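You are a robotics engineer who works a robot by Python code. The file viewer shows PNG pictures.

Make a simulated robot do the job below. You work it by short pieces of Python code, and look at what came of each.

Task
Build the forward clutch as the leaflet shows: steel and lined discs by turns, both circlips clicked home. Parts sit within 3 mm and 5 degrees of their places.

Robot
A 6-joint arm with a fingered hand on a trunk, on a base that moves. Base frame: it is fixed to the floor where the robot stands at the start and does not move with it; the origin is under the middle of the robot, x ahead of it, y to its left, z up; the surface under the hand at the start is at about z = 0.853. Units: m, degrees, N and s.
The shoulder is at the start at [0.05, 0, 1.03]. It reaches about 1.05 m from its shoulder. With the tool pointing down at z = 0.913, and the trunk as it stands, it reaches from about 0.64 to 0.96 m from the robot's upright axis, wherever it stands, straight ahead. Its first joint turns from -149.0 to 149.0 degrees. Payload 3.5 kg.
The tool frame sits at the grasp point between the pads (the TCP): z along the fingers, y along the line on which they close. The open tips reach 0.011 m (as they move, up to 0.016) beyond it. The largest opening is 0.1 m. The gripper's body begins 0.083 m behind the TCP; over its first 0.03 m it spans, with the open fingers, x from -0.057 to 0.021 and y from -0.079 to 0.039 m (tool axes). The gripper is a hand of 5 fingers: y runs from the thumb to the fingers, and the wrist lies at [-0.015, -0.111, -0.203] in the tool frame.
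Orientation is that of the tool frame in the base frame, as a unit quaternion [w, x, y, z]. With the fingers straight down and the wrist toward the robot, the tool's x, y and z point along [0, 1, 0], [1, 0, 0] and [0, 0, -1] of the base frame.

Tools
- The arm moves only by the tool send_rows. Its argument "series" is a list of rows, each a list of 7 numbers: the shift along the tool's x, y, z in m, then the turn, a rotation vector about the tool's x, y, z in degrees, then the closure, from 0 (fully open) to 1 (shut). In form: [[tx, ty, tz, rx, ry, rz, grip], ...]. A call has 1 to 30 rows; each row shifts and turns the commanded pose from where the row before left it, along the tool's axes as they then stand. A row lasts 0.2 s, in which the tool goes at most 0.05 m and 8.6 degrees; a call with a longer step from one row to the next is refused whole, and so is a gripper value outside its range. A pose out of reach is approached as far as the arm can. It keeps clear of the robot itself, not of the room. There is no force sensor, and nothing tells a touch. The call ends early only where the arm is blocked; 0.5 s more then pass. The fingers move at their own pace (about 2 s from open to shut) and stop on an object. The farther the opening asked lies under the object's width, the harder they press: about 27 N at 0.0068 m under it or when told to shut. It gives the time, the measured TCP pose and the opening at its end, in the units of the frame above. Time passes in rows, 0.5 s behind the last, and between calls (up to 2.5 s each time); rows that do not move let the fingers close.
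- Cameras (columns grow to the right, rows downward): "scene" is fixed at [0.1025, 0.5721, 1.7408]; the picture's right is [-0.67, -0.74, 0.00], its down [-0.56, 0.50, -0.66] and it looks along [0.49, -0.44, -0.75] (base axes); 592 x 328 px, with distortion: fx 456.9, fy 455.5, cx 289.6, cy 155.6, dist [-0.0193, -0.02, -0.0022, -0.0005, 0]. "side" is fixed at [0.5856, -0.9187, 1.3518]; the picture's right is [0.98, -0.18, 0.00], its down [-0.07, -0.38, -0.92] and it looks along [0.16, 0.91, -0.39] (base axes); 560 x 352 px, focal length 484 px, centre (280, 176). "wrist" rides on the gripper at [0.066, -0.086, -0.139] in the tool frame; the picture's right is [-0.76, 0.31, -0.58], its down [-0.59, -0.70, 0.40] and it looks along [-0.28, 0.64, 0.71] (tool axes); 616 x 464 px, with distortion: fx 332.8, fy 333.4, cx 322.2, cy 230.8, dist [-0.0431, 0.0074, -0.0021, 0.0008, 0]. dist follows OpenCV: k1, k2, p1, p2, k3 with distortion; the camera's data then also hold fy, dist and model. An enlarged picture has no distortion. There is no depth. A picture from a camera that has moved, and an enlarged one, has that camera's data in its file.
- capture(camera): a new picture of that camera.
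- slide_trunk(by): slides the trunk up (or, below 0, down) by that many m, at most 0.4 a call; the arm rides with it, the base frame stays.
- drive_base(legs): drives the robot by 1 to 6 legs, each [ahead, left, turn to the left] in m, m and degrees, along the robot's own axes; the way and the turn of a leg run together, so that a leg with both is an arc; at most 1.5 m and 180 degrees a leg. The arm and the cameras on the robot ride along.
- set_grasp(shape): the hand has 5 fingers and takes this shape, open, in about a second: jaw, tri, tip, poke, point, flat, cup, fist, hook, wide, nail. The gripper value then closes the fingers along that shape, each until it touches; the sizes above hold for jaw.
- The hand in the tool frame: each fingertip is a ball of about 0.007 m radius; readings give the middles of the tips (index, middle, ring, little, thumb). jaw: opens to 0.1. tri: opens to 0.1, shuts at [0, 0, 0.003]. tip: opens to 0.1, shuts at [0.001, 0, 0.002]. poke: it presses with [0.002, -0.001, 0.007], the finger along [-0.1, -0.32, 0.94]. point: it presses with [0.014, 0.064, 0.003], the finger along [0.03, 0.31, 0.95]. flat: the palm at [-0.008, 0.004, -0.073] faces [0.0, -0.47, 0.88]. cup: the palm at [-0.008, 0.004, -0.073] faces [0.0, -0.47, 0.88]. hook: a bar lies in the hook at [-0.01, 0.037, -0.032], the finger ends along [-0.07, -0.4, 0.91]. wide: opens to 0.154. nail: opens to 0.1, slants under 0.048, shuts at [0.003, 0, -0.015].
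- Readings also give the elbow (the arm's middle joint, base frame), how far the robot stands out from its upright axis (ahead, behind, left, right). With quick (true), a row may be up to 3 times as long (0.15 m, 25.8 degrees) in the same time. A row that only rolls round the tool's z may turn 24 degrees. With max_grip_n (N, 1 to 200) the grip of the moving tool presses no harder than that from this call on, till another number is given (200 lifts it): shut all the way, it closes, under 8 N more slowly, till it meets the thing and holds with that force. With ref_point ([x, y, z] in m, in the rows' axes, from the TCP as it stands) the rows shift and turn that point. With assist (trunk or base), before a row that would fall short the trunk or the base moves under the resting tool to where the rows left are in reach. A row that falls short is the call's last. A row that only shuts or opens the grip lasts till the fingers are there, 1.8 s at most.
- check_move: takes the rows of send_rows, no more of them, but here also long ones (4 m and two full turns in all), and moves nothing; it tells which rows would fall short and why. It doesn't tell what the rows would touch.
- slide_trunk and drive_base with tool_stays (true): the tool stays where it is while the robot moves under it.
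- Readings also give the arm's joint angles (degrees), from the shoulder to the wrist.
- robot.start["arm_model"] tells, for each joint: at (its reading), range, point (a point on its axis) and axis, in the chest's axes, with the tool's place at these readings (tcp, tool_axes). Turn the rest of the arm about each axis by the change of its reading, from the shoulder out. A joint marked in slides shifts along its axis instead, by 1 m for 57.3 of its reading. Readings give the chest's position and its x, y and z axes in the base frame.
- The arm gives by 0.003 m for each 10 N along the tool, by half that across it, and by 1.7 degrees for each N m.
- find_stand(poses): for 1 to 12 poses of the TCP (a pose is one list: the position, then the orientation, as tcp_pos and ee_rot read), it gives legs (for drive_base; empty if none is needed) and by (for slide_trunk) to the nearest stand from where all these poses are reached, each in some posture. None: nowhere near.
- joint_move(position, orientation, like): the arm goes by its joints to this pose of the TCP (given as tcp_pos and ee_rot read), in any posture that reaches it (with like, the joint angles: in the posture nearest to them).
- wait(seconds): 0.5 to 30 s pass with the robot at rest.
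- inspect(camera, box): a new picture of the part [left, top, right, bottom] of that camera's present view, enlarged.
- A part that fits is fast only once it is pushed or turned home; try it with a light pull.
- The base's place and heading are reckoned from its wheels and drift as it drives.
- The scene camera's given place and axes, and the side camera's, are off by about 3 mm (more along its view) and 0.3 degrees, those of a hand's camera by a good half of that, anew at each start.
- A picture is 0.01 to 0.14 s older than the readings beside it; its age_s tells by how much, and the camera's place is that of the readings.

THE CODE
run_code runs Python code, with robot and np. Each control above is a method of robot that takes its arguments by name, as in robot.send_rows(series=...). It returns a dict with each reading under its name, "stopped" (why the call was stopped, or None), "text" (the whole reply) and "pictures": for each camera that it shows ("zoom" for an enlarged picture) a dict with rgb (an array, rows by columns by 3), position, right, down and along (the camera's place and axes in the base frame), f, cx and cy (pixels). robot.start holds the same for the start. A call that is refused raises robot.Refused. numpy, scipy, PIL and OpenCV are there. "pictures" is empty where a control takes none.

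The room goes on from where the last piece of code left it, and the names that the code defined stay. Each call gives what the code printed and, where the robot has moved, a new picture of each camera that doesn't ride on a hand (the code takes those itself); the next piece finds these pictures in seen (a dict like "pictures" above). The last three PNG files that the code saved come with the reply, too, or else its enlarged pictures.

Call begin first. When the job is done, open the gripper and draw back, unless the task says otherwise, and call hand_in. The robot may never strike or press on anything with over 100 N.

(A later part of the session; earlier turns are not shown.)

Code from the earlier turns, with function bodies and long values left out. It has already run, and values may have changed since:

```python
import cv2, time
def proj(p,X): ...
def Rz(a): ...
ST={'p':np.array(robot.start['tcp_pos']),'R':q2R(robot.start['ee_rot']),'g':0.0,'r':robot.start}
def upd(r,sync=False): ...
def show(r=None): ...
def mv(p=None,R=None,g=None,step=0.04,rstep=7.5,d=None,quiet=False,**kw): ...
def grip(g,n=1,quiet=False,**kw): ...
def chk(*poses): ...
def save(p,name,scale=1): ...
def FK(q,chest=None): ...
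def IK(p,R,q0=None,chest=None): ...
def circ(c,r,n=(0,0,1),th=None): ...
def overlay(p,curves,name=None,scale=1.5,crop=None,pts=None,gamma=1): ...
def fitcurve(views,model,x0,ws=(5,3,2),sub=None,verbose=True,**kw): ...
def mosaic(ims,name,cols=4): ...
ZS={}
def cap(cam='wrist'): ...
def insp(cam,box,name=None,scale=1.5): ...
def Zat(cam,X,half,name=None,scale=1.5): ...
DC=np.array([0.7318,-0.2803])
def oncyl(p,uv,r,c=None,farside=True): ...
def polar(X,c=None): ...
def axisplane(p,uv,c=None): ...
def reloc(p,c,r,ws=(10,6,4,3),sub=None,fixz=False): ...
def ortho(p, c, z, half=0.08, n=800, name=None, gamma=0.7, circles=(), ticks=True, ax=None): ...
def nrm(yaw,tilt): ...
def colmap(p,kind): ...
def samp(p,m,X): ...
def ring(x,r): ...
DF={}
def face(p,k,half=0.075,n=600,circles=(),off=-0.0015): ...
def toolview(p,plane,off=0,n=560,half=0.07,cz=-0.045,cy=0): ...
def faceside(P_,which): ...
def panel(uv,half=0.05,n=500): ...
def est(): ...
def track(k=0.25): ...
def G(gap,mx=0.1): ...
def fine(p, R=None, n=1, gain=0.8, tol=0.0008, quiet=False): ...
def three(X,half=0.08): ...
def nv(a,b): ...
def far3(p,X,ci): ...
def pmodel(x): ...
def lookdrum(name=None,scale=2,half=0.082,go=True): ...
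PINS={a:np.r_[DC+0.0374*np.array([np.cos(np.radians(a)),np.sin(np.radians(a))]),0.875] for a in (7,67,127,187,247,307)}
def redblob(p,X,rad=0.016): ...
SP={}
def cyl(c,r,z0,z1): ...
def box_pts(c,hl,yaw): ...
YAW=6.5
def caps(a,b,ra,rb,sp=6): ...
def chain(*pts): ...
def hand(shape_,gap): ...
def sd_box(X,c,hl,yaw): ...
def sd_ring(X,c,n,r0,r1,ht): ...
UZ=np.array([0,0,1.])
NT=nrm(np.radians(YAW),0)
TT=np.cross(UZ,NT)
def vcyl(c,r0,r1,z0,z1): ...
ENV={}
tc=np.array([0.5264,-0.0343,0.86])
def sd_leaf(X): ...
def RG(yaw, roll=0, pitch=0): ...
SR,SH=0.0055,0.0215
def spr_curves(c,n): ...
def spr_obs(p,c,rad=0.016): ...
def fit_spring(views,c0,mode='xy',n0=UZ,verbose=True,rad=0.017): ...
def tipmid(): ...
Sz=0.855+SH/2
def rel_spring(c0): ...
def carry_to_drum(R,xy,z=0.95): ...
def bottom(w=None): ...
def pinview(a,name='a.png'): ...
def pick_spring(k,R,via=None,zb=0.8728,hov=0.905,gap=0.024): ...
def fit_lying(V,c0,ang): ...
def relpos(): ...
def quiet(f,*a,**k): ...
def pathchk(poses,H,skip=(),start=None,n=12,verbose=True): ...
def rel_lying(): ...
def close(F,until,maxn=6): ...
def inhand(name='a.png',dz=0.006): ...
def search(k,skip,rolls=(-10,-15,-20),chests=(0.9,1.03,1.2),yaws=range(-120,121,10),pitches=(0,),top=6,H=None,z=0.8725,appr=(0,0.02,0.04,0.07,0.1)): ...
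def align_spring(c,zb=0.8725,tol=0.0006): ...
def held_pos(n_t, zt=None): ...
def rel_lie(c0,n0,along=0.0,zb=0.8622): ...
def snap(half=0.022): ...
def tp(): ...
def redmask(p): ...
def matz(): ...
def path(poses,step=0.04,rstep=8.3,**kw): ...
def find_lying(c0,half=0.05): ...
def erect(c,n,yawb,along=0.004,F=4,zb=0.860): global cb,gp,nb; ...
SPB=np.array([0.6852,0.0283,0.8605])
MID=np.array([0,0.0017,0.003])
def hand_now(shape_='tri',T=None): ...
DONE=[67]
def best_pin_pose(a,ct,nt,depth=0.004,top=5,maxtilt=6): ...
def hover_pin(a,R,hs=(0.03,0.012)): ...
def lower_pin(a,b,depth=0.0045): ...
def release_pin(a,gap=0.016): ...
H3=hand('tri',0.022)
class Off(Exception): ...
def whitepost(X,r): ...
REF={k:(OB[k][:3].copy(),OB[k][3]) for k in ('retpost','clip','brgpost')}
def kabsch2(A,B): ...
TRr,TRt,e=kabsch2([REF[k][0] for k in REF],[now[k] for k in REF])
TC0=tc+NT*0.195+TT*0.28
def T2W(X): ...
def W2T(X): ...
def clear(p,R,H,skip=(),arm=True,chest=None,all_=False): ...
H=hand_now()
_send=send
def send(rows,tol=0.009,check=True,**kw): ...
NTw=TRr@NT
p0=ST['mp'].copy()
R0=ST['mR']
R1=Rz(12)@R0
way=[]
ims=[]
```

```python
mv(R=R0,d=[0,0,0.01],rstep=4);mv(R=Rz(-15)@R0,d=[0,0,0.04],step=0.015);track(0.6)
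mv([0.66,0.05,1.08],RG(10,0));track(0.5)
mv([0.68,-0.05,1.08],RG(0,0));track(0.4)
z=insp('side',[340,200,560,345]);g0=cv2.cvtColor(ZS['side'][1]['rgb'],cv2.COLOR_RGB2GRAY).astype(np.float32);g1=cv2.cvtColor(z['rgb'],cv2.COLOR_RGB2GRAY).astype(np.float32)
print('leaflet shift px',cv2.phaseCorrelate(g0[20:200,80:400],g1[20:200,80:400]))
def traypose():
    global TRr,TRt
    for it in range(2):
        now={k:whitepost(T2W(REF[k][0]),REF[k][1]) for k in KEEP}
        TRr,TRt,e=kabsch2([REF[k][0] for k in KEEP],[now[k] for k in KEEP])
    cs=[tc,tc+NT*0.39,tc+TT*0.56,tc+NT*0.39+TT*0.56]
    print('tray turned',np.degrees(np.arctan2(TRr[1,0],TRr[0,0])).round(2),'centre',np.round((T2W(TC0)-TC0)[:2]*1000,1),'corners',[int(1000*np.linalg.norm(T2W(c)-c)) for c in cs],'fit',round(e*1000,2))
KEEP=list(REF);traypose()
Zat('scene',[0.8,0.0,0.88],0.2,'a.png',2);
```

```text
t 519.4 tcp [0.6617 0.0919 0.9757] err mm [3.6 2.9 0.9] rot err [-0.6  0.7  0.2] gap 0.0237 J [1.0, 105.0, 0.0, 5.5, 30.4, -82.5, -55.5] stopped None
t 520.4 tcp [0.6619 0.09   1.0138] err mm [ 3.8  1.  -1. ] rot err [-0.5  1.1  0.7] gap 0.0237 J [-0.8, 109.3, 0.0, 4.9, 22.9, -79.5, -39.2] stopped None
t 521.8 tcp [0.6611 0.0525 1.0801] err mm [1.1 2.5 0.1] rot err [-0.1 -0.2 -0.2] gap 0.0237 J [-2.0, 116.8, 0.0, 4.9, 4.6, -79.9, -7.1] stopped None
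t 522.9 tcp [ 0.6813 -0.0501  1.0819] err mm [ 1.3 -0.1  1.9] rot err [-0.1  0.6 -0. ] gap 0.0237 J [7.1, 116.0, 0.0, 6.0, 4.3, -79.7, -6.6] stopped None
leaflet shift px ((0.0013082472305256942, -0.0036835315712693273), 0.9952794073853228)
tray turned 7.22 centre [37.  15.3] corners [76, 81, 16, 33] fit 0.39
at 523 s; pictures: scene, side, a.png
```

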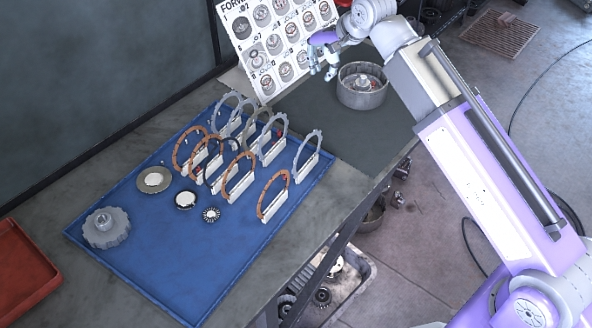

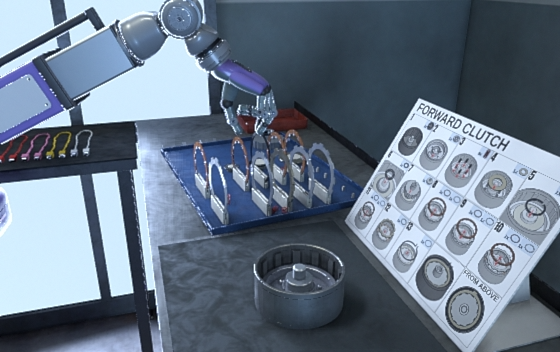

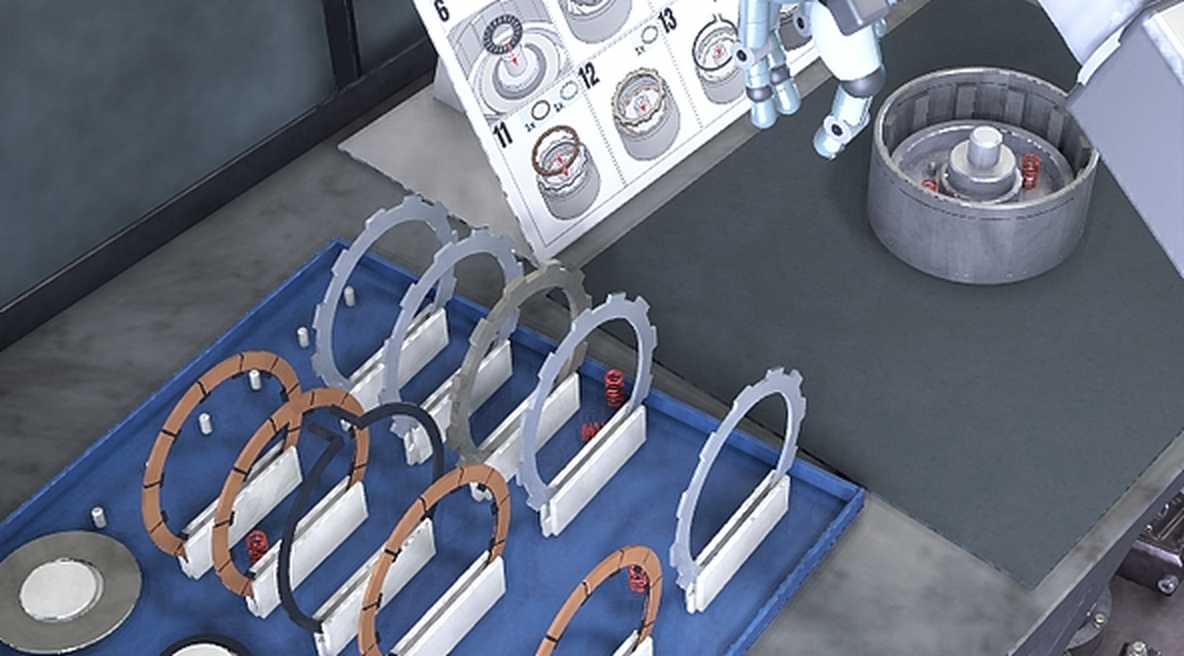

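```python
def camdist(q,chest=None):
    p,R=FK(q,chest);W=p+R@np.array([-0.015,-0.111,-0.203]);cam=p+R@np.array([0.066,-0.088,-0.146])
    j1,j2=np.radians(q[0]),np.radians(q[1]-90);u=-np.array([np.cos(j2)*np.cos(-j1),np.cos(j2)*np.sin(-j1),np.sin(j2)])
    t=(cam-W)@u;return round(t,3),round(np.linalg.norm(cam-W-max(t,0)*u),4)
print(camdist([1.9,103.5,0,6.6,35.0,-88.4,-67.1]))
q0=np.array(ST['r']['joint angles'])
for j6 in (-60,-70,-80,-90,-100,-110):
    out=[]
    for j7 in range(0,-171,-15):
        q=q0.copy();q[4]=20;q[5]=j6;q[6]=j7;p,R=FK(q)
        qs=[q0+(q-q0)*t for t in np.linspace(0,1,8)[1:]]
        t=chk(*[FK(x) for x in qs]).split('\n')[0];out.append((j7,'ok' if 'every' in t else ('X' if ' 7 (' in t else 'x'),camdist(q)[1]))
    print(j6,' '.join('%d:%s(%d)'%(a,b,c*1000) for a,b,c in out))
```

```text
(np.float64(0.079), np.float64(0.0639))
-60 0:ok(101) -15:ok(101) -30:ok(100) -45:ok(97) -60:ok(94) -75:ok(92) -90:ok(93) -105:ok(95) -120:ok(98) -135:ok(101) -150:ok(101) -165:ok(101)
-70 0:ok(101) -15:ok(100) -30:ok(96) -45:ok(91) -60:ok(86) -75:ok(84) -90:ok(85) -105:ok(88) -120:ok(94) -135:ok(99) -150:ok(101) -165:ok(101)
-80 0:ok(101) -15:ok(98) -30:ok(92) -45:ok(84) -60:ok(76) -75:ok(73) -90:ok(74) -105:ok(80) -120:ok(88) -135:ok(95) -150:ok(100) -165:ok(101)
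-90 0:ok(100) -15:ok(95) -30:ok(86) -45:ok(75) -60:ok(65) -75:X(59) -90:ok(61) -105:ok(69) -120:ok(80) -135:ok(90) -150:ok(98) -165:ok(101)
-100 0:ok(98) -15:ok(90) -30:ok(79) -45:ok(65) -60:X(52) -75:X(44) -90:X(47) -105:X(58) -120:X(72) -135:X(85) -150:ok(94) -165:ok(100)
-110 0:ok(95) -15:ok(85) -30:ok(72) -45:ok(56) -60:X(39) -75:X(28) -90:X(32) -105:X(47) -120:X(64) -135:X(79) -150:X(91) -165:X(98)
at 523 s; pictures: scene, side
```

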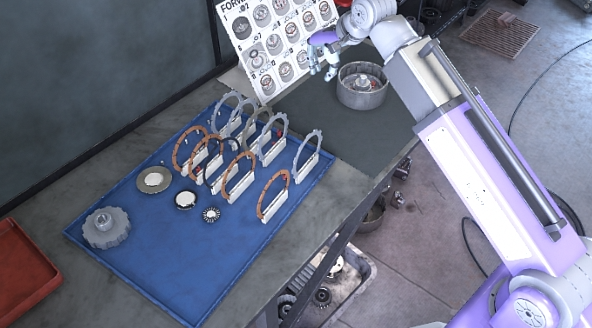

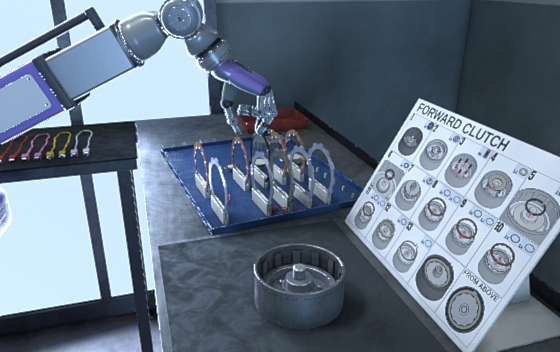

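```python
_IK=IK
def IK(p,R,q0=None,chest=None):
    q,ok=_IK(p,R,q0,chest);return q,bool(ok and camdist(q)[1]>0.066)
SPT={k:SP[k].copy() for k in 'def'}
for k in SPT: SP[k]=T2W(SPT[k])
print(SP['d'],SP['e'],SP['f'],T2W(SPB))
def search(k,skip,rolls=(-10,-15,-20),chests=(0.9,1.03,1.2),yaws=range(-120,121,10),pitches=(0,),top=6,H=None,z=0.8725,appr=(0,0.02,0.04,0.07,0.1,0.13)):
    H=hand('tip',0.021) if H is None else H;out=[]
    for ch in chests:
        for yaw in yaws:
            for roll in rolls:
              for pit in pitches:
                R=RG(yaw,roll,pit);p=np.r_[SP[k][:2],z]-R@MID
                c=min(clear(p+[0,0,dz],R,H,skip=skip+('table','sp'+k),chest=[0,0,ch]) for dz in appr)
                out.append((c[0],ch,yaw,roll,pit,c[1:],p,R))
    out.sort(key=lambda o:-o[0]);n=0
    for o in out:
        q,ok=IK(o[6],o[7],chest=[0,0,o[1]]);q2,ok2=IK(o[6]+[0,0,appr[-1]],o[7],q,chest=[0,0,o[1]])
        if ok and ok2: print(k,o[:6],q);n+=1
        if n>=top: break
search('d',(),rolls=(-16,-12,-8,-4,0),chests=(1.03,1.2),yaws=list(range(-90,-20,5))+list(range(80,130,5)),H=H3,top=8)
```

```text
[0.6473 0.1011 0.8677] [0.7641 0.0167 0.8666] [0.804  0.2515 0.8679] [0.7521 0.0451 0.8605]
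d (0.0065, 1.03, -45, -16, 0, ('S2', (10, 28, -84))) [-21.1  94.3   0.    6.3 -39.7 -90.8  58.8]
d (0.0065, 1.2, -45, -16, 0, ('S2', (10, 28, -84))) [-21.1  77.9   0.    6.9 -40.8 -78.3  69.4]
d (0.0056, 1.03, -40, -16, 0, ('L1', (-15, -64, -142))) [-21.   94.4   0.    5.7 -39.3 -87.7  54.8]
d (0.0056, 1.2, -40, -16, 0, ('L1', (-15, -64, -142))) [-21.   77.7   0.    6.3 -41.  -74.9  65.7]
d (0.0051, 1.03, -50, -16, 0, ('S1', (-48, 14, -47))) [-21.1  94.2   0.    6.9 -39.9 -94.   62.7]
d (0.0051, 1.2, -50, -16, 0, ('S1', (-48, 14, -47))) [-21.1  78.1   0.    7.5 -40.3 -81.7  73.1]
d (0.0047, 1.2, 105, -8, 0, ('S1', (8, 11, -91))) [   1.1   78.8    0.     8.4   37.7  -84.5 -114.4]
d (0.0039, 1.03, -35, -16, 0, ('L1', (-15, -64, -142))) [-20.8  94.5   0.    5.1 -38.6 -84.5  50.8]
at 523 s; pictures: none, as the robot has not moved
```

```python
def go(way,H,skip=(),minc=0.002,step=0.04,**kw):
    c,ok=pathchk(way,H,skip)
    if c<minc or not ok: raise Off('path')
    for p,R in way: mv(p,R,quiet=True,step=step,**kw)
R_=RG(-45,-15.5);pc=np.r_[SP['d'][:2],0.8725]-R_@MID
go([(pc+[0,0,0.17],R_)],H3);track(0.4);fine(pc+[0,0,0.17],R_)
go([(pc+[0,0,0.09],R_)],H3,step=0.015);show()
w=Zat('wrist',SP['d'],0.04);c,n=fit_spring([w],np.r_[SP['d'][:2],Sz]);print(c-SP['d'])
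s=Zat('side',pc+[0,0,0.09],0.08)
mosaic([overlay(w,spr_curves(c,UZ),None,1),s['rgb']],'a.png',2)
```

```text
path clearance (0.0574, 'S1', (0, -18, 3), array([0.655, 0.065, 1.054])) IK bad [] 0 end q [ -21.   110.2    0.     8.2  -40.7 -102.6   48.8]
fine err mm [ 0.6  1.5 -0.4] rot [0.1  0.01 0.19]
path clearance (0.0201, 'S1', (0, -18, 3), array([0.647, 0.103, 0.965])) IK bad [] 0 end q [-20.9 103.    0.    6.8 -39.9 -97.1  53.5]
t 527.2 tcp [0.6481 0.1029 0.9638] err mm [ 1.5  0.1 -1.6] rot err [ 0.1 -0.   0.2] gap 0.0237 J [-20.9, 103.0, 0.0, 6.9, -39.7, -96.9, 53.4] stopped None
spring [0.6433 0.1002 0.8658] axis [0. 0. 1.] views 1 mad mm 0.17
[-0.004  -0.0009 -0.002 ]
at 527 s; pictures: scene, side, a.png
```

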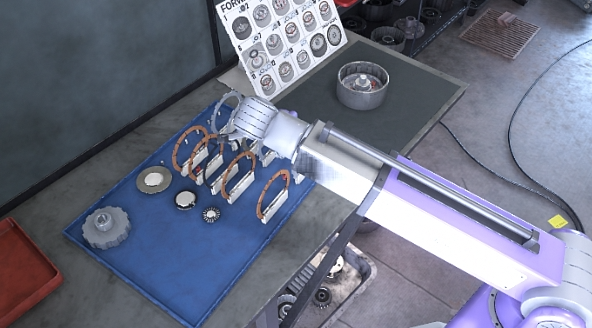

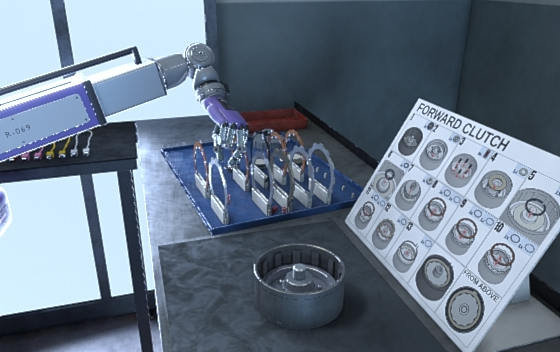

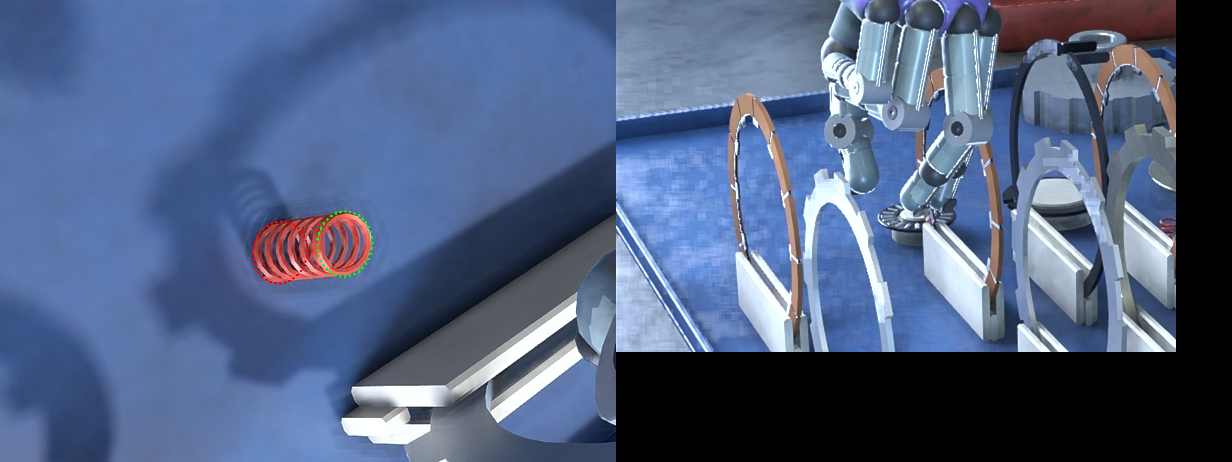

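```python
SP['d']=c.copy()
w=cap();bx=[T2W(box_pts(np.r_[DF[k][:2],0.8695],(0.0055,0.047,0.0145),YAW)) for k in ('S1','S2','L1','L2')]+[T2W(circ(x[:3],0.051 if k[0] in 'SE' else 0.0625,NT)) for k,x in DF.items() if k in('S1','S2','L1','L2')]
overlay(w,bx,'a.png',2)
search('d',(),rolls=(-22,-20,-18,-16,-14),chests=(1.03,),yaws=range(-60,-25,4),H=H3,top=4)
```

```text
d (0.0058, 1.03, -44, -20, 0, ('S2', (10, 28, -84))) [-21.7  93.9   0.    6.6 -41.4 -93.   56.3]
d (0.0045, 1.03, -40, -20, 0, ('L1', (-15, -64, -142))) [-21.7  94.    0.    6.1 -41.2 -90.4  53.3]
d (0.0044, 1.03, -44, -18, 0, ('S1', (-33, -16, -50))) [-21.4  94.2   0.    6.3 -40.5 -91.7  57.2]
d (0.004, 1.03, -40, -18, 0, ('L1', (-15, -64, -142))) [-21.4  94.2   0.    5.8 -40.2 -89.1  54.1]
at 527 s; pictures: a.png
```

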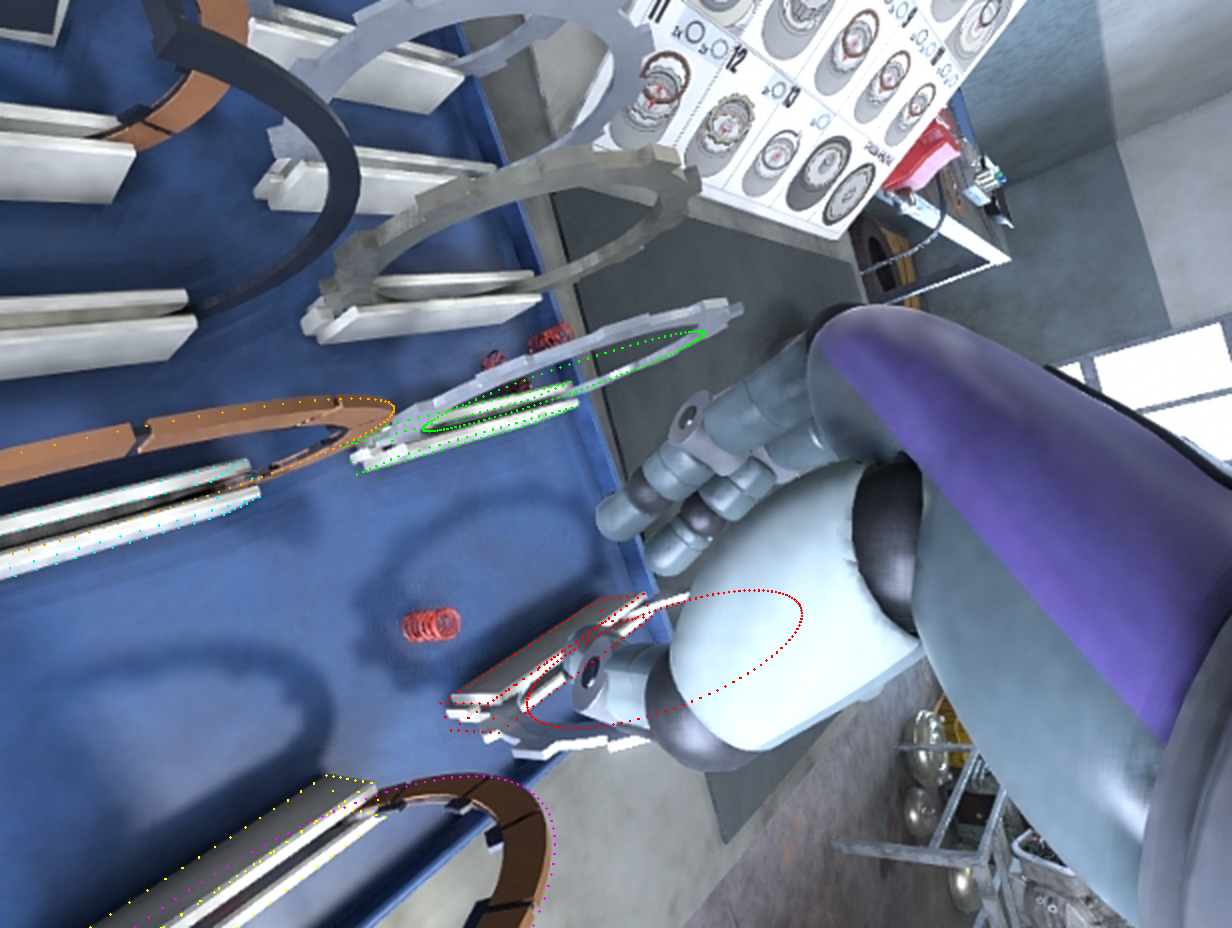

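```python
ENV.pop('spd',None)
R_=RG(-44,-19);pc=np.r_[SP['d'][:2],0.8725]-R_@MID
go([(pc+[0,0,0.09],R_),(pc+[0,0,0.03],R_)],H3,step=0.01);show()
def rel_spring(c0):
    w=Zat('wrist',np.r_[c0[:2],0.872],0.03);c,n=fit_spring([w],np.r_[c0[:2],Sz],verbose=False)
    if c is None: raise Off('no spring')
    m=w['tcp']+w['Rt']@MID
    if np.linalg.norm((c-m)[:2])>0.008: raise Off('spring far %s'%(c-m))
    print('spring',c[:2],'minus pinch mm',np.round((c[:2]-m[:2])*1000,1),'pinch z',m[2].round(4));return c,m,w
c,ok=align_spring(SP['d'],zb=0.872,tol=0.001)
ims=[snap(0.03)]
if ok:
    for i in range(3): grip(1,n=2,max_grip_n=4,quiet=True);tp()
    mv(d=[0,0,0.005],quiet=True);tp();ims.append(snap(0.03))
    upd(robot.wait(seconds=5));tp();ims.append(snap(0.03))
mosaic(ims,'a.png',3)
```

```text
path clearance (0.0053, 'S1', (-33, -16, -50), array([0.643, 0.102, 0.91 ])) IK bad [] 0 end q [-21.5  97.    0.    6.5 -41.1 -94.5  54.8]
t 529.4 tcp [0.6443 0.1045 0.9047] err mm [ 1.6  2.4 -0.6] rot err [ 0.1  0.1 -0.1] gap 0.0237 J [-21.4, 97.1, 0.0, 6.6, -40.8, -94.5, 54.8] stopped None
err tool mm [-0.2 -2. ] z 0.8725
err tool mm [-0.4  1.7] z 0.8721
err tool mm [-0.2  0.3] z 0.8717
534.3 gap 0.0045 idx [ 8.3 14.1  4. ] thumb [-0.6 -7.5  1.8] mid [-8.9  3.5  2.7]
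535.2 gap 0.005 idx [ 9.3 12.6  3.6] thumb [ 0.  -7.8  2. ] mid [-8.5  3.8  2.8]
535.7 gap 0.0036 idx [ 9.3 12.6  3.6] thumb [ 0.  -7.8  2. ] mid [-8.5  3.8  2.8]
536.3 gap 0.0034 idx [ 9.3 12.6  3.6] thumb [ 0.  -7.8  2. ] mid [-8.5  3.8  2.8]
541.3 gap 0.0034 idx [ 9.3 12.6  3.6] thumb [ 0.  -7.8  2. ] mid [-8.5  3.8  2.8]
at 541 s; pictures: scene, side, a.png
```

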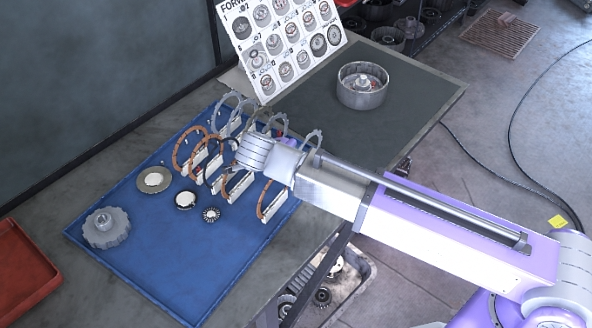

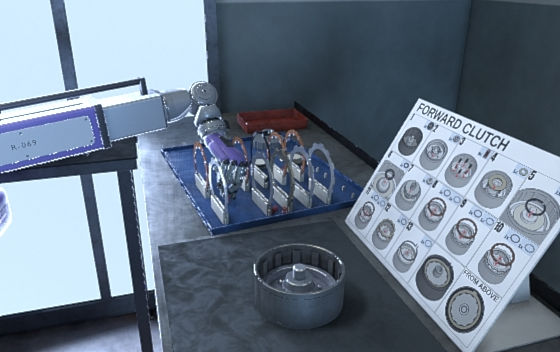

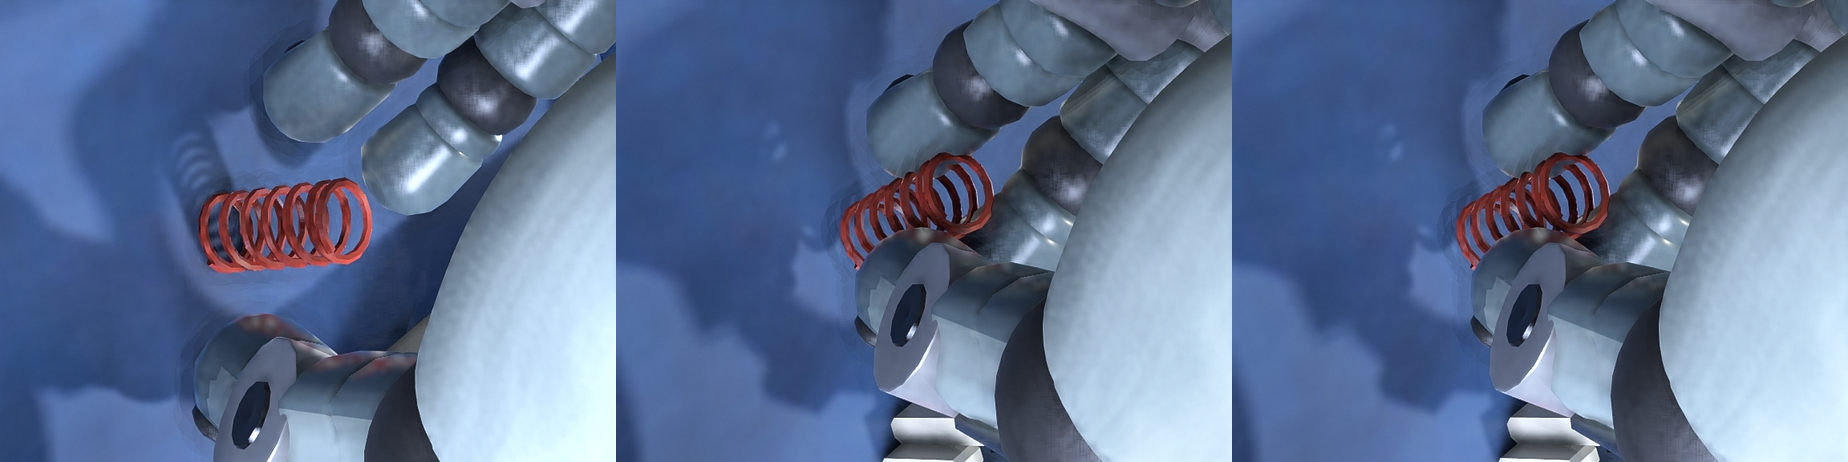

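```python
Hn=hand_now()
go([(ST['p']+[0,0,0.16],ST['R'])],Hn,step=0.015,skip=('table',))
go([([0.70,-0.14,1.03],RG(-20,-10)),([0.70,-0.16,0.95],RG(-20,-10))],Hn);track();show()
ct,nt=inhand()
for a in (307,187,127,7): print(a);best_pin_pose(a,ct,nt,top=2)
```

```text
path clearance (0.0054, 'S1', (-48, 14, -47), array([0.642, 0.101, 0.921])) IK bad [] 0 end q [ -21.3  109.4    0.     8.2  -42.4 -103.7   46.3]
path clearance (0.0435, 'S1', (0, -8, 2), array([0.656, 0.041, 1.038])) IK bad [] 0 end q [ 10.7 102.3   0.    5.4 -14.7 -67.    7.5]
t 547.2 tcp [ 0.7004 -0.1614  0.9472] err mm [ 0.3 -1.  -2.1] rot err [ 0.1  0.  -0.1] gap 0.0041 J [10.7, 102.1, 0.0, 5.5, -14.7, -66.9, 7.6] stopped None
spring [ 0.7053 -0.1617  0.9401] axis [0.0285 0.144  0.9892] views 3 mad mm 0.25
in tool [0.0016 0.0038 0.0068] [-0.0279 -0.0243 -0.9993] gap 0.0041
307
(10, np.float64(-7.6), np.float64(6.0), (-0.0001, 'collar', (0, -8, 2)))
(15, np.float64(-7.6), np.float64(6.0), (-0.0001, 'collar', (9, 13, 3)))
187
(-105, np.float64(-7.6), np.float64(6.0), (0.0002, 'pisring', (-9, 3, 4)))
(-110, np.float64(-7.6), np.float64(6.0), (-0.0001, 'wall', (-10, 31, -33)))
127
(-130, np.float64(-1.6), np.float64(0.7), (-0.0033, 'collar', (9, 13, 3)))
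(10, np.float64(-4.6), np.float64(3.1), (-0.0029, 'collar', (-9, 3, 4)))
7
(70, np.float64(-7.6), np.float64(6.0), (-0.0001, 'collar', (0, -8, 2)))
(70, np.float64(-4.6), np.float64(3.1), (-0.0016, 'wall', (-10, 31, -33)))
at 547 s; pictures: scene, side, a.png
```

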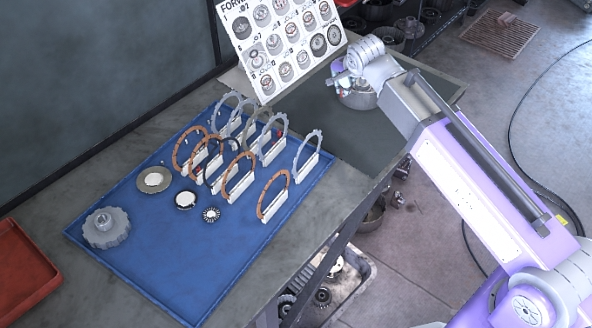

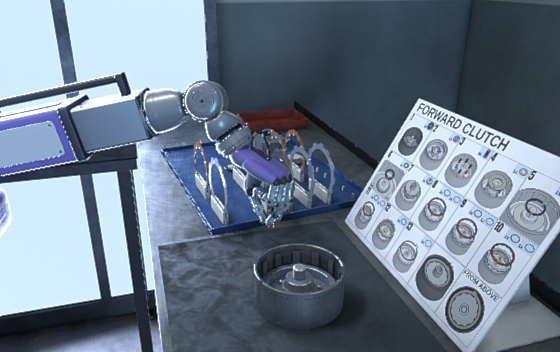

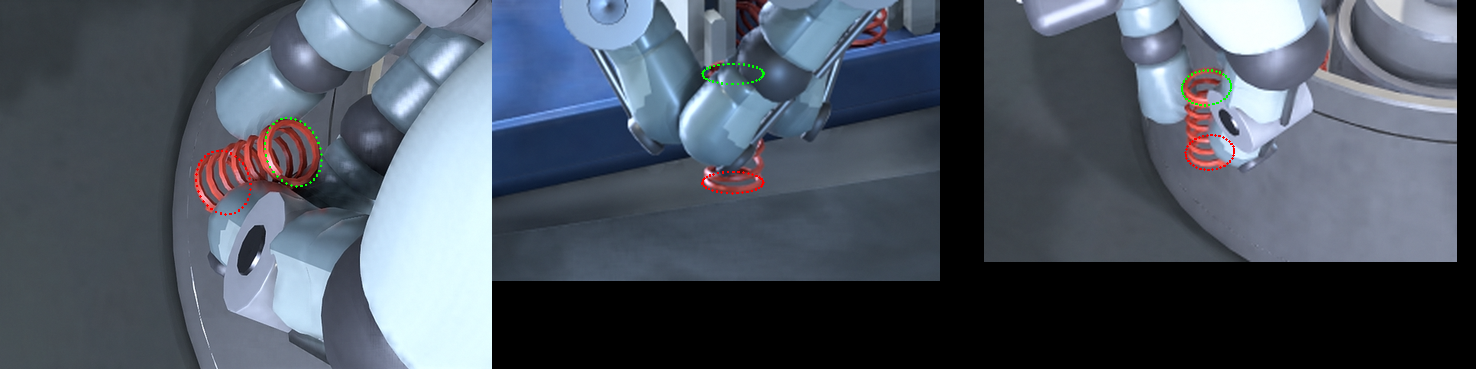

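```python
STG2=np.array([0.69,-0.13])
def stand(xy,yaw):
    R=RG(yaw,np.degrees(np.arctan2(nt[0],-nt[2])),np.degrees(np.arcsin(nt[1])));print('tilt',np.degrees(np.arccos((R@nt)[2])))
    go([(np.r_[xy,0.875]-R@(ct-nt*SH/2),R)],hand_now(),step=0.02);track()
    w=est();mv(d=[0,0,0.859-bottom(w)[2]],step=0.005,quiet=True)
    w=est();mv(d=[0,0,0.8548-bottom(w)[2]],step=0.002,quiet=True);w=est();b=bottom(w);print(b)
    grip(G(0.025),n=3,max_grip_n=200,quiet=True);tp();return b
b=stand(STG2,-20)
def regrip(c,yaw=-20,roll=-5,zb=0.8735):
    mv(d=[0,0,0.012],step=0.004,quiet=True);R=RG(yaw,roll);mv(np.r_[c[:2],0.886]-R@MID,R,quiet=True)
    c,ok=align_spring(c,zb=zb,tol=0.0008)
    if not ok: raise Off('align')
    for i in range(3): grip(1,n=2,max_grip_n=4,quiet=True)
    mv(d=[0,0,0.005],quiet=True);tp();mv(d=[0,0,0.07],step=0.02,quiet=True);tp()
regrip(b)
ct,nt=inhand()
for a in (307,187,127,7): print(a);best_pin_pose(a,ct,nt,top=2)
```

```text
tilt 8.537736462515939e-07
path clearance (0.0263, 'table', (-9, 3, 4), array([ 0.686, -0.13 ,  0.893])) IK bad [] 0 end q [ 10.9  97.2   0.    3.8  -7.4 -62.3   9.9]
[ 0.6924 -0.1287  0.8543]
553.3 gap 0.028 idx [ 8.3 20.   3.2] thumb [ -0.8 -20.3   3.6] mid [-8.7 19.3  2.6]
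err tool mm [-0.9 -0.2] z 0.8748
err tool mm [-0.5 -0.8] z 0.8738
560.9 gap 0.0026 idx [ 8.8 14.3  2.3] thumb [-0.1 -7.2  1.9] mid [-9.1  0.5  3.6]
562.1 gap 0.0026 idx [ 8.8 14.3  2.3] thumb [-0.1 -7.2  1.9] mid [-9.1  0.5  3.6]
spring [ 0.6939 -0.1278  0.9407] axis [0.092  0.0788 0.9926] views 3 mad mm 0.21
in tool [0.001  0.0045 0.0119] [ 0.0236  0.0547 -0.9982] gap 0.0026
307
(15, np.float64(-1.6), np.float64(3.4), (0.0035, 'wall', (-31, 24, -37)))
(20, np.float64(-1.6), np.float64(3.4), (0.0035, 'pisring', (-9, 1, 4)))
187
(-105, np.float64(-1.6), np.float64(3.4), (0.0033, 'wall', (-10, 29, -33)))
(-105, np.float64(-4.6), np.float64(6.2), (0.0038, 'post', (0, -11, -4)))
127
(-130, np.float64(1.4), np.float64(1.6), (-0.0001, 'post', (9, 15, -4)))
(25, np.float64(-4.6), np.float64(6.2), (0.0009, 'post', (-9, 5, -3)))
7
(70, np.float64(-1.6), np.float64(3.4), (0.0028, 'wall', (-10, 29, -33)))
(65, np.float64(-1.6), np.float64(3.4), (0.0016, 'post', (0, -15, -11)))
at 562 s; pictures: scene, side, a.png
```

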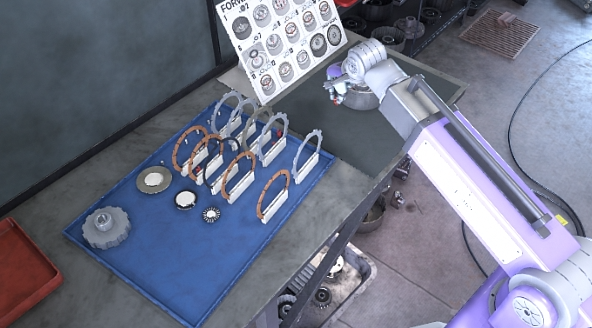

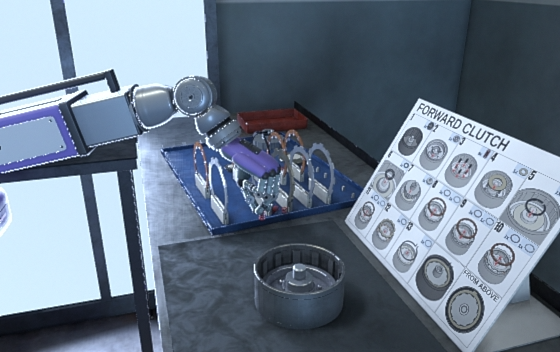

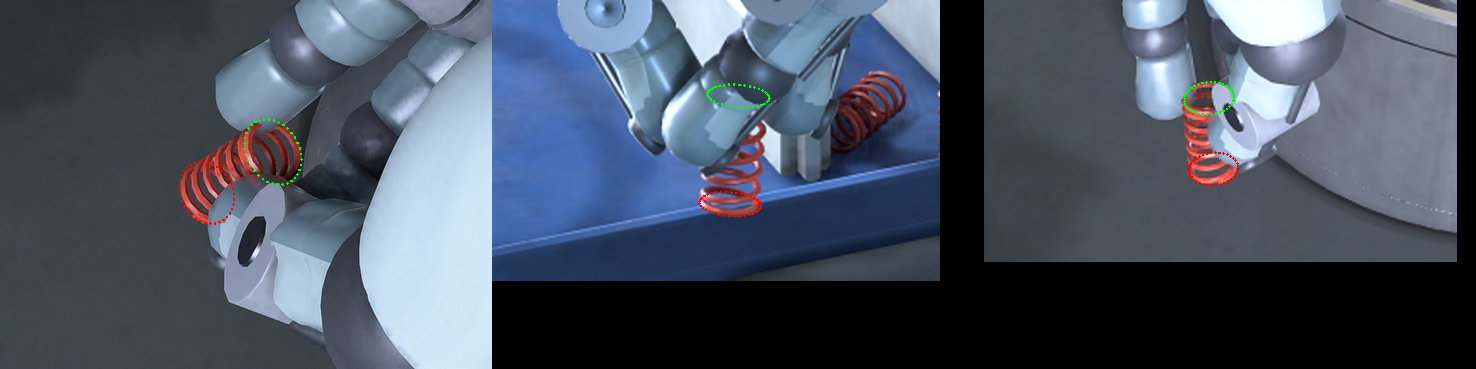

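```python
R_=RG(18,-1.6,2)
go([(np.r_[ST['p'][:2],0.97],ST['R']),(np.r_[PINS[307][:2],0.97],R_)],hand_now())
w,b=hover_pin(307,R_)
```

```text
path clearance (0.0395, 'post2', (-9, 0, 4), array([ 0.738, -0.264,  0.97 ])) IK bad [] 0 end q [ 30.9 101.3   0.   13.   28.5 -74.4 -50.5]
bottom-pin mm [ 2.2  2.  31.3]
bottom-pin mm [-2.2 -1.2 12.1]
at 568 s; pictures: scene, side, a.png
```

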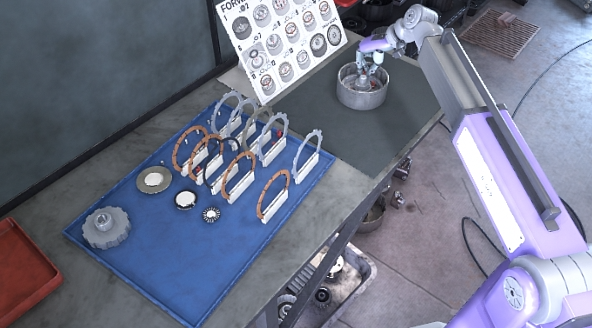

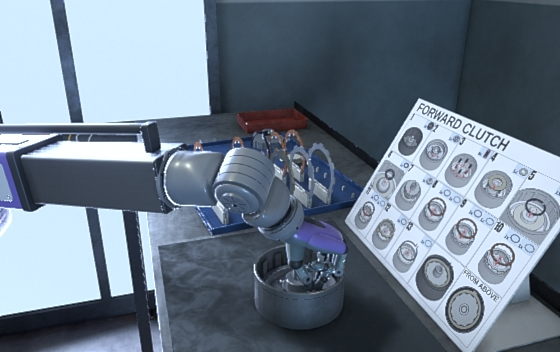

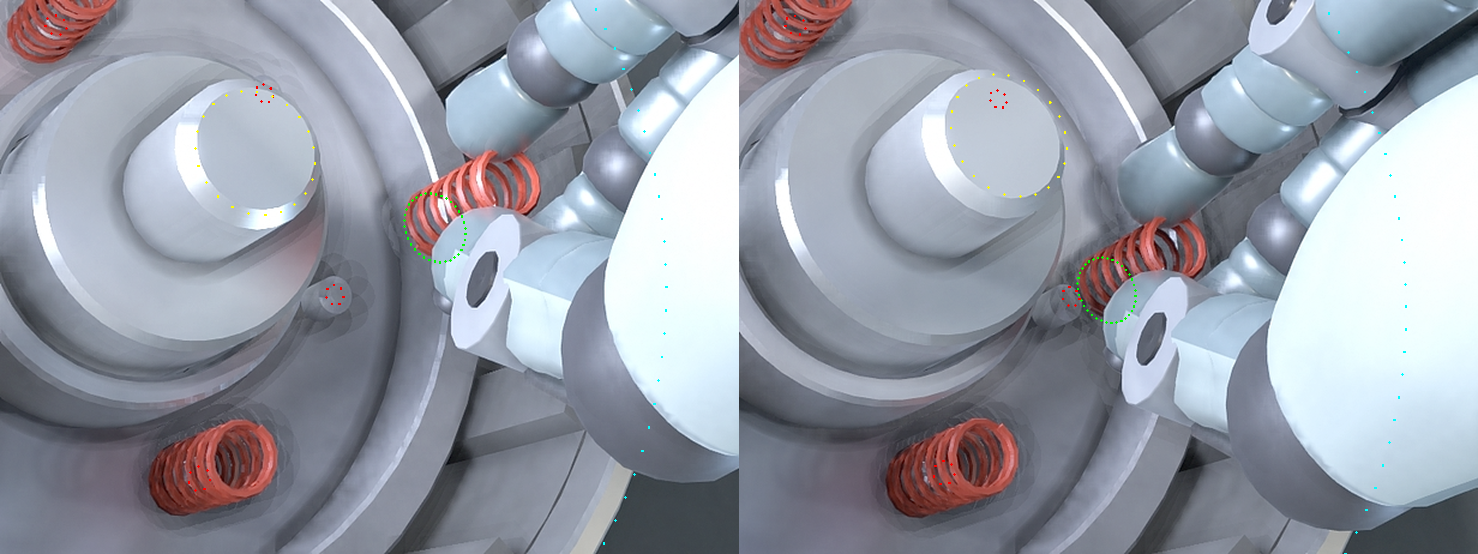

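```python
def handmask(p,H=None,grow=0.002):
    H=hand_now() if H is None else H;X=H[:,:3]@ST['mR'].T+ST['mp'] if 'tcp' not in p else H[:,:3]@p['Rt'].T+p['tcp']
    d=(X-p['position'])@p['along'];k=d>0.03;uv=proj(p,X[k]);m=np.zeros(p['rgb'].shape[:2],np.uint8)
    for (u,v),r,dd,D in zip(uv,H[k,3]+grow,d[k],np.linalg.norm(X[k]-p['position'],axis=1)):
        if abs(u)<1e4 and abs(v)<1e4: cv2.circle(m,(int(u),int(v)),int(r*p['f']*D/dd**2),1,-1)
    return m
def notmasked(p,X,m):
    uv=np.clip(proj(p,X).astype(int),0,[m.shape[1]-1,m.shape[0]-1]);return m[uv[:,1],uv[:,0]]==0
def reloc_post(w,verbose=True):
    m=handmask(w)
    def model(x): return [circ([*x,0.920],0.0084,th=np.linspace(0,2*np.pi,60,endpoint=False)),circ([*x,0.8978],0.022)]
    def sub(p,X,ci):
        c=X.mean(0);d=c-p['position'];d[2]=0;d/=np.linalg.norm(d);s=(X-c)@d/np.linalg.norm(X-c,axis=1)
        return notmasked(p,X,m)&((s<0.3) if ci==0 else ((s>-0.1)&(s<0.55)))
    x=fitcurve([w],model,DC,ws=(10,6,3),sub=sub,verbose=False);d=np.r_[DC-x,0]
    if np.linalg.norm(d)>0.003: print('reloc rejected',d);return
    w['position']=w['position']+d;w['tcp']=w['tcp']+d
    if verbose: print('post fix mm',np.round(d[:2]*1000,1),end=' ')
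def pinlook(a):
    w=Zat('wrist',PINS[a]+[0,0,0.012],0.045);reloc_post(w);b=bottom(w);print('bottom-pin mm',np.round((b-PINS[a])*1000,1));return w,b
def pinimg(w): return overlay(w,[np.vstack([circ(P_,0.0017,th=np.linspace(0,6.28,8)) for P_ in PINS.values()]),spr_curves(w['tcp']+w['Rt']@ct,w['Rt']@nt)[0],circ([*DC,0.920],0.0084,th=np.linspace(0,6.28,24)),circ([*DC,0.8978],0.022)],None,1.2,gamma=0.75)
def align_pin(a):
    w,b=pinlook(a)
    mv(d=(PINS[a]-b)*[0.6,0.6,1]+[0,0,0.0025],step=0.004,quiet=True)
    for i in range(5):
        w,b=pinlook(a);e=PINS[a]-b
        if np.linalg.norm(e[:2])<0.0008: break
        mv(d=np.r_[e[:2]*0.6,0],quiet=True)
    return w,b
w,b=align_pin(307);save(pinimg(w),'a.png')
```

```text
Traceback (most recent call last):
  File "code101", line 21, in pinlook
    w=Zat('wrist',PINS[a]+[0,0,0.012],0.045);reloc_post(w);b=bottom(w);print('bottom-pin mm',np.round((b-PINS[a])*1000,1));return w,b
                                             ~~~~~~~~~~^^^
  File "code101", line 16, in reloc_post
    x=fitcurve([w],model,DC,ws=(10,6,3),sub=sub,verbose=False);d=np.r_[DC-x,0]
  File "code18", line 29, in fitcurve
    s=least_squares(f,x,loss='cauchy',f_scale=0.6,x_scale=1e-3,diff_step=None);x=s.x
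  File "code18", line 28, in f
    M=model(x);return np.concatenate([((proj(p,M[ci][ok])-e)*n).sum(1) for p,ci,e,n,ok in E])
                      ~~~~~~~~~~~~~~^^^^^^^^^^^^^^^^^^^^^^^^^^^^^^^^^^^^^^^^^^^^^^^^^^^^^^^^^
ValueError: need at least one array to concatenate
at 568 s; pictures: 904_zoom.png
```

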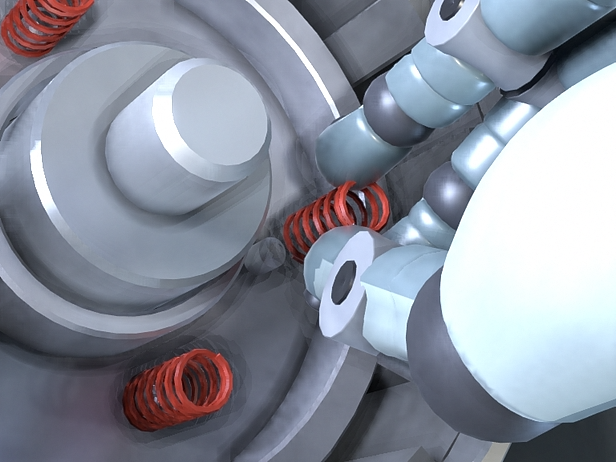

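```python
def handmask(p,H=None,grow=0.002):
    H=hand_now() if H is None else H
    if 'tcp' in p: H=H[(H[:,2]>-0.1)];X=H[:,:3]@p['Rt'].T+p['tcp']
    else: X=H[:,:3]@ST['mR'].T+ST['mp']
    d=(X-p['position'])@p['along'];k=d>0.03;uv=proj(p,X[k]);m=np.zeros(p['rgb'].shape[:2],np.uint8)
    for (u,v),r,dd,D in zip(uv,H[k,3]+grow,d[k],np.linalg.norm(X[k]-p['position'],axis=1)):
        if abs(u)<1e4 and abs(v)<1e4: cv2.circle(m,(int(u),int(v)),int(r*p['f']*D/dd**2),1,-1)
    return m
w,b=align_pin(307);save(pinimg(w),'a.png')
```

```text
post fix mm [ 1.  -0.4] bottom-pin mm [-1.2 -1.6 12.1]
post fix mm [ 0.1 -0.2] bottom-pin mm [-0.9 -0.7  1.7]
post fix mm [ 0.1 -0.1] bottom-pin mm [-1.  -0.7  1.7]
post fix mm [-0.4 -0.1] bottom-pin mm [-0.  -0.1  2.5]
at 570 s; pictures: scene, side, a.png
```

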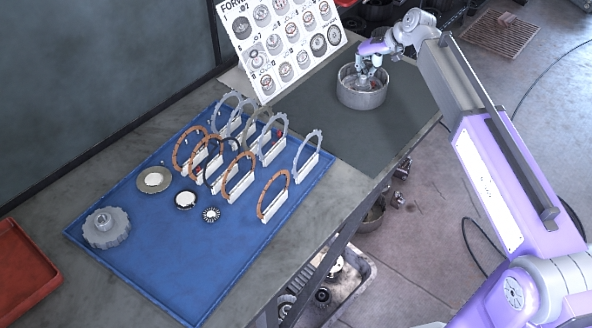

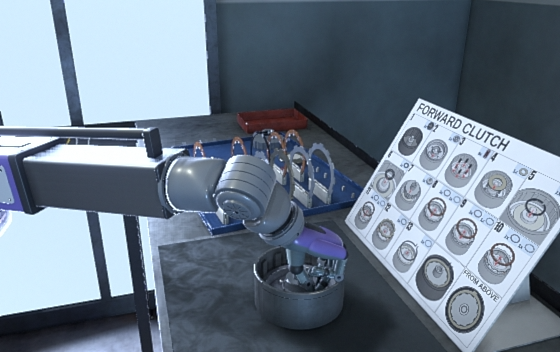

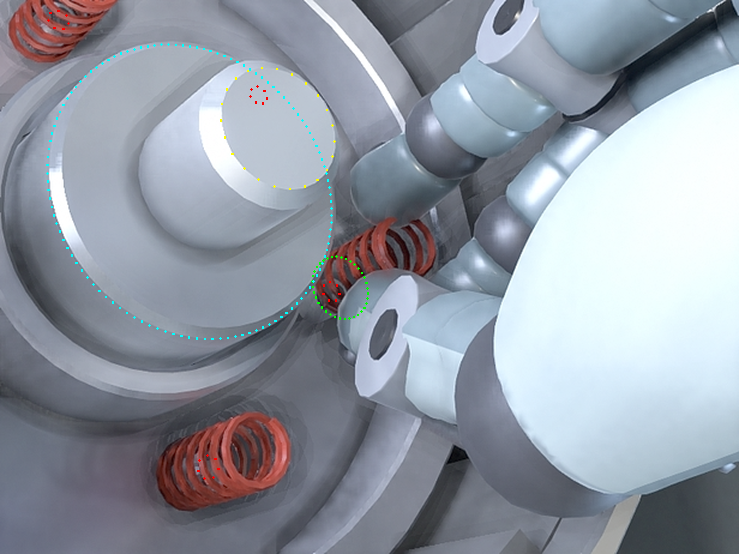

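```python
def insert_pin(a,b,depth=0.0055,gap=0.017):
    mv(d=[0,0,PINS[a][2]-depth-b[2]],step=0.002)
    w,b=pinlook(a);i0=pinimg(w)
    c,n=fit_spring([w],w['tcp']+w['Rt']@ct,'xyz',w['Rt']@nt,verbose=False);sl=w['Rt'].T@(c-w['tcp'])-ct;print('slip in hand mm',np.round(sl*1000,1))
    save(i0,'a.png');return i0
i0=insert_pin(307,b)
```

```text
t 571.6 tcp [ 0.7497 -0.3119  0.8898] err mm [ 1.3  1.  -2.3] rot err [0.2 0.1 0.2] gap 0.0005 J [31.3, 95.0, 0.0, 12.2, 29.8, -69.3, -54.2] stopped None
post fix mm [ 0.6 -0.5] bottom-pin mm [ 0.4 -0.7 -7.1]
slip in hand mm [-4.2  5.9  8.1]
at 572 s; pictures: scene, side, a.png
```

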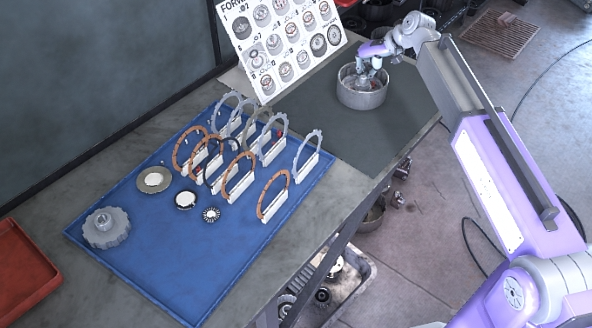

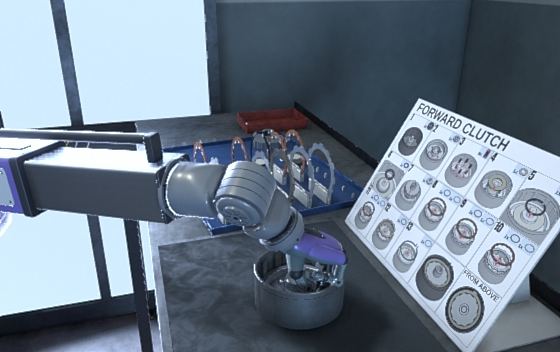

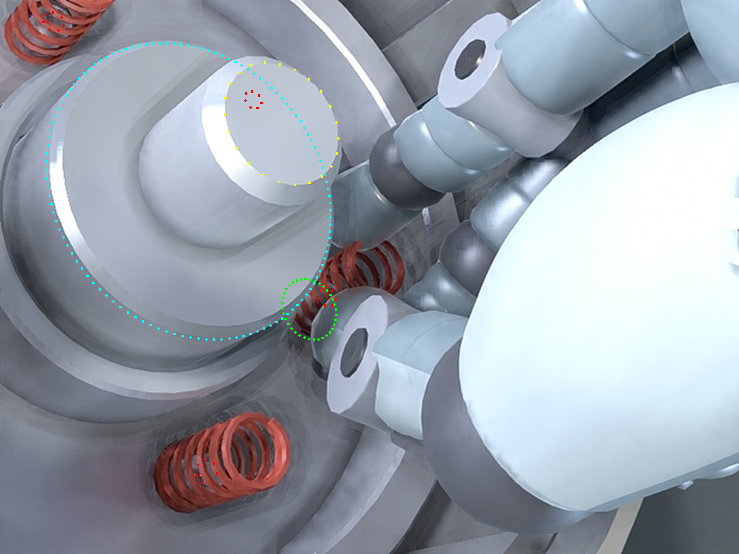

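```python
save(release_pin(307,0.018),'a.png');DONE.append(307)
mv(d=[0,0,0.05],quiet=True)
w=lookdrum()
for a in DONE:
    c,n=fit_spring([w],np.r_[PINS[a][:2],0.8772],'xy',verbose=False);print(a,np.round((c-PINS[a])[:2]*1000,1))
overlay(w,sum([spr_curves(np.r_[PINS[a][:2],0.8772],UZ) for a in DONE],[]),'a.png',1.5,gamma=0.7);
```

```text
573.5 gap 0.0178 idx [ 9.2 16.3  4.2] thumb [  0.  -16.2   2.7] mid [-7.4 17.1  3.9]
spring [ 0.7541 -0.3112  0.8772] axis [0. 0. 1.] views 1 mad mm 0.3
off pin mm [ 0.  -1.6]
reloc shift mm [ 0.0592 -0.3398  0.3834]
67 [ 0.4 -0.1]
247 [ 0.9 -1.1]
307 [ 0.4 -1.5]
at 578 s; pictures: scene, side, a.png
```

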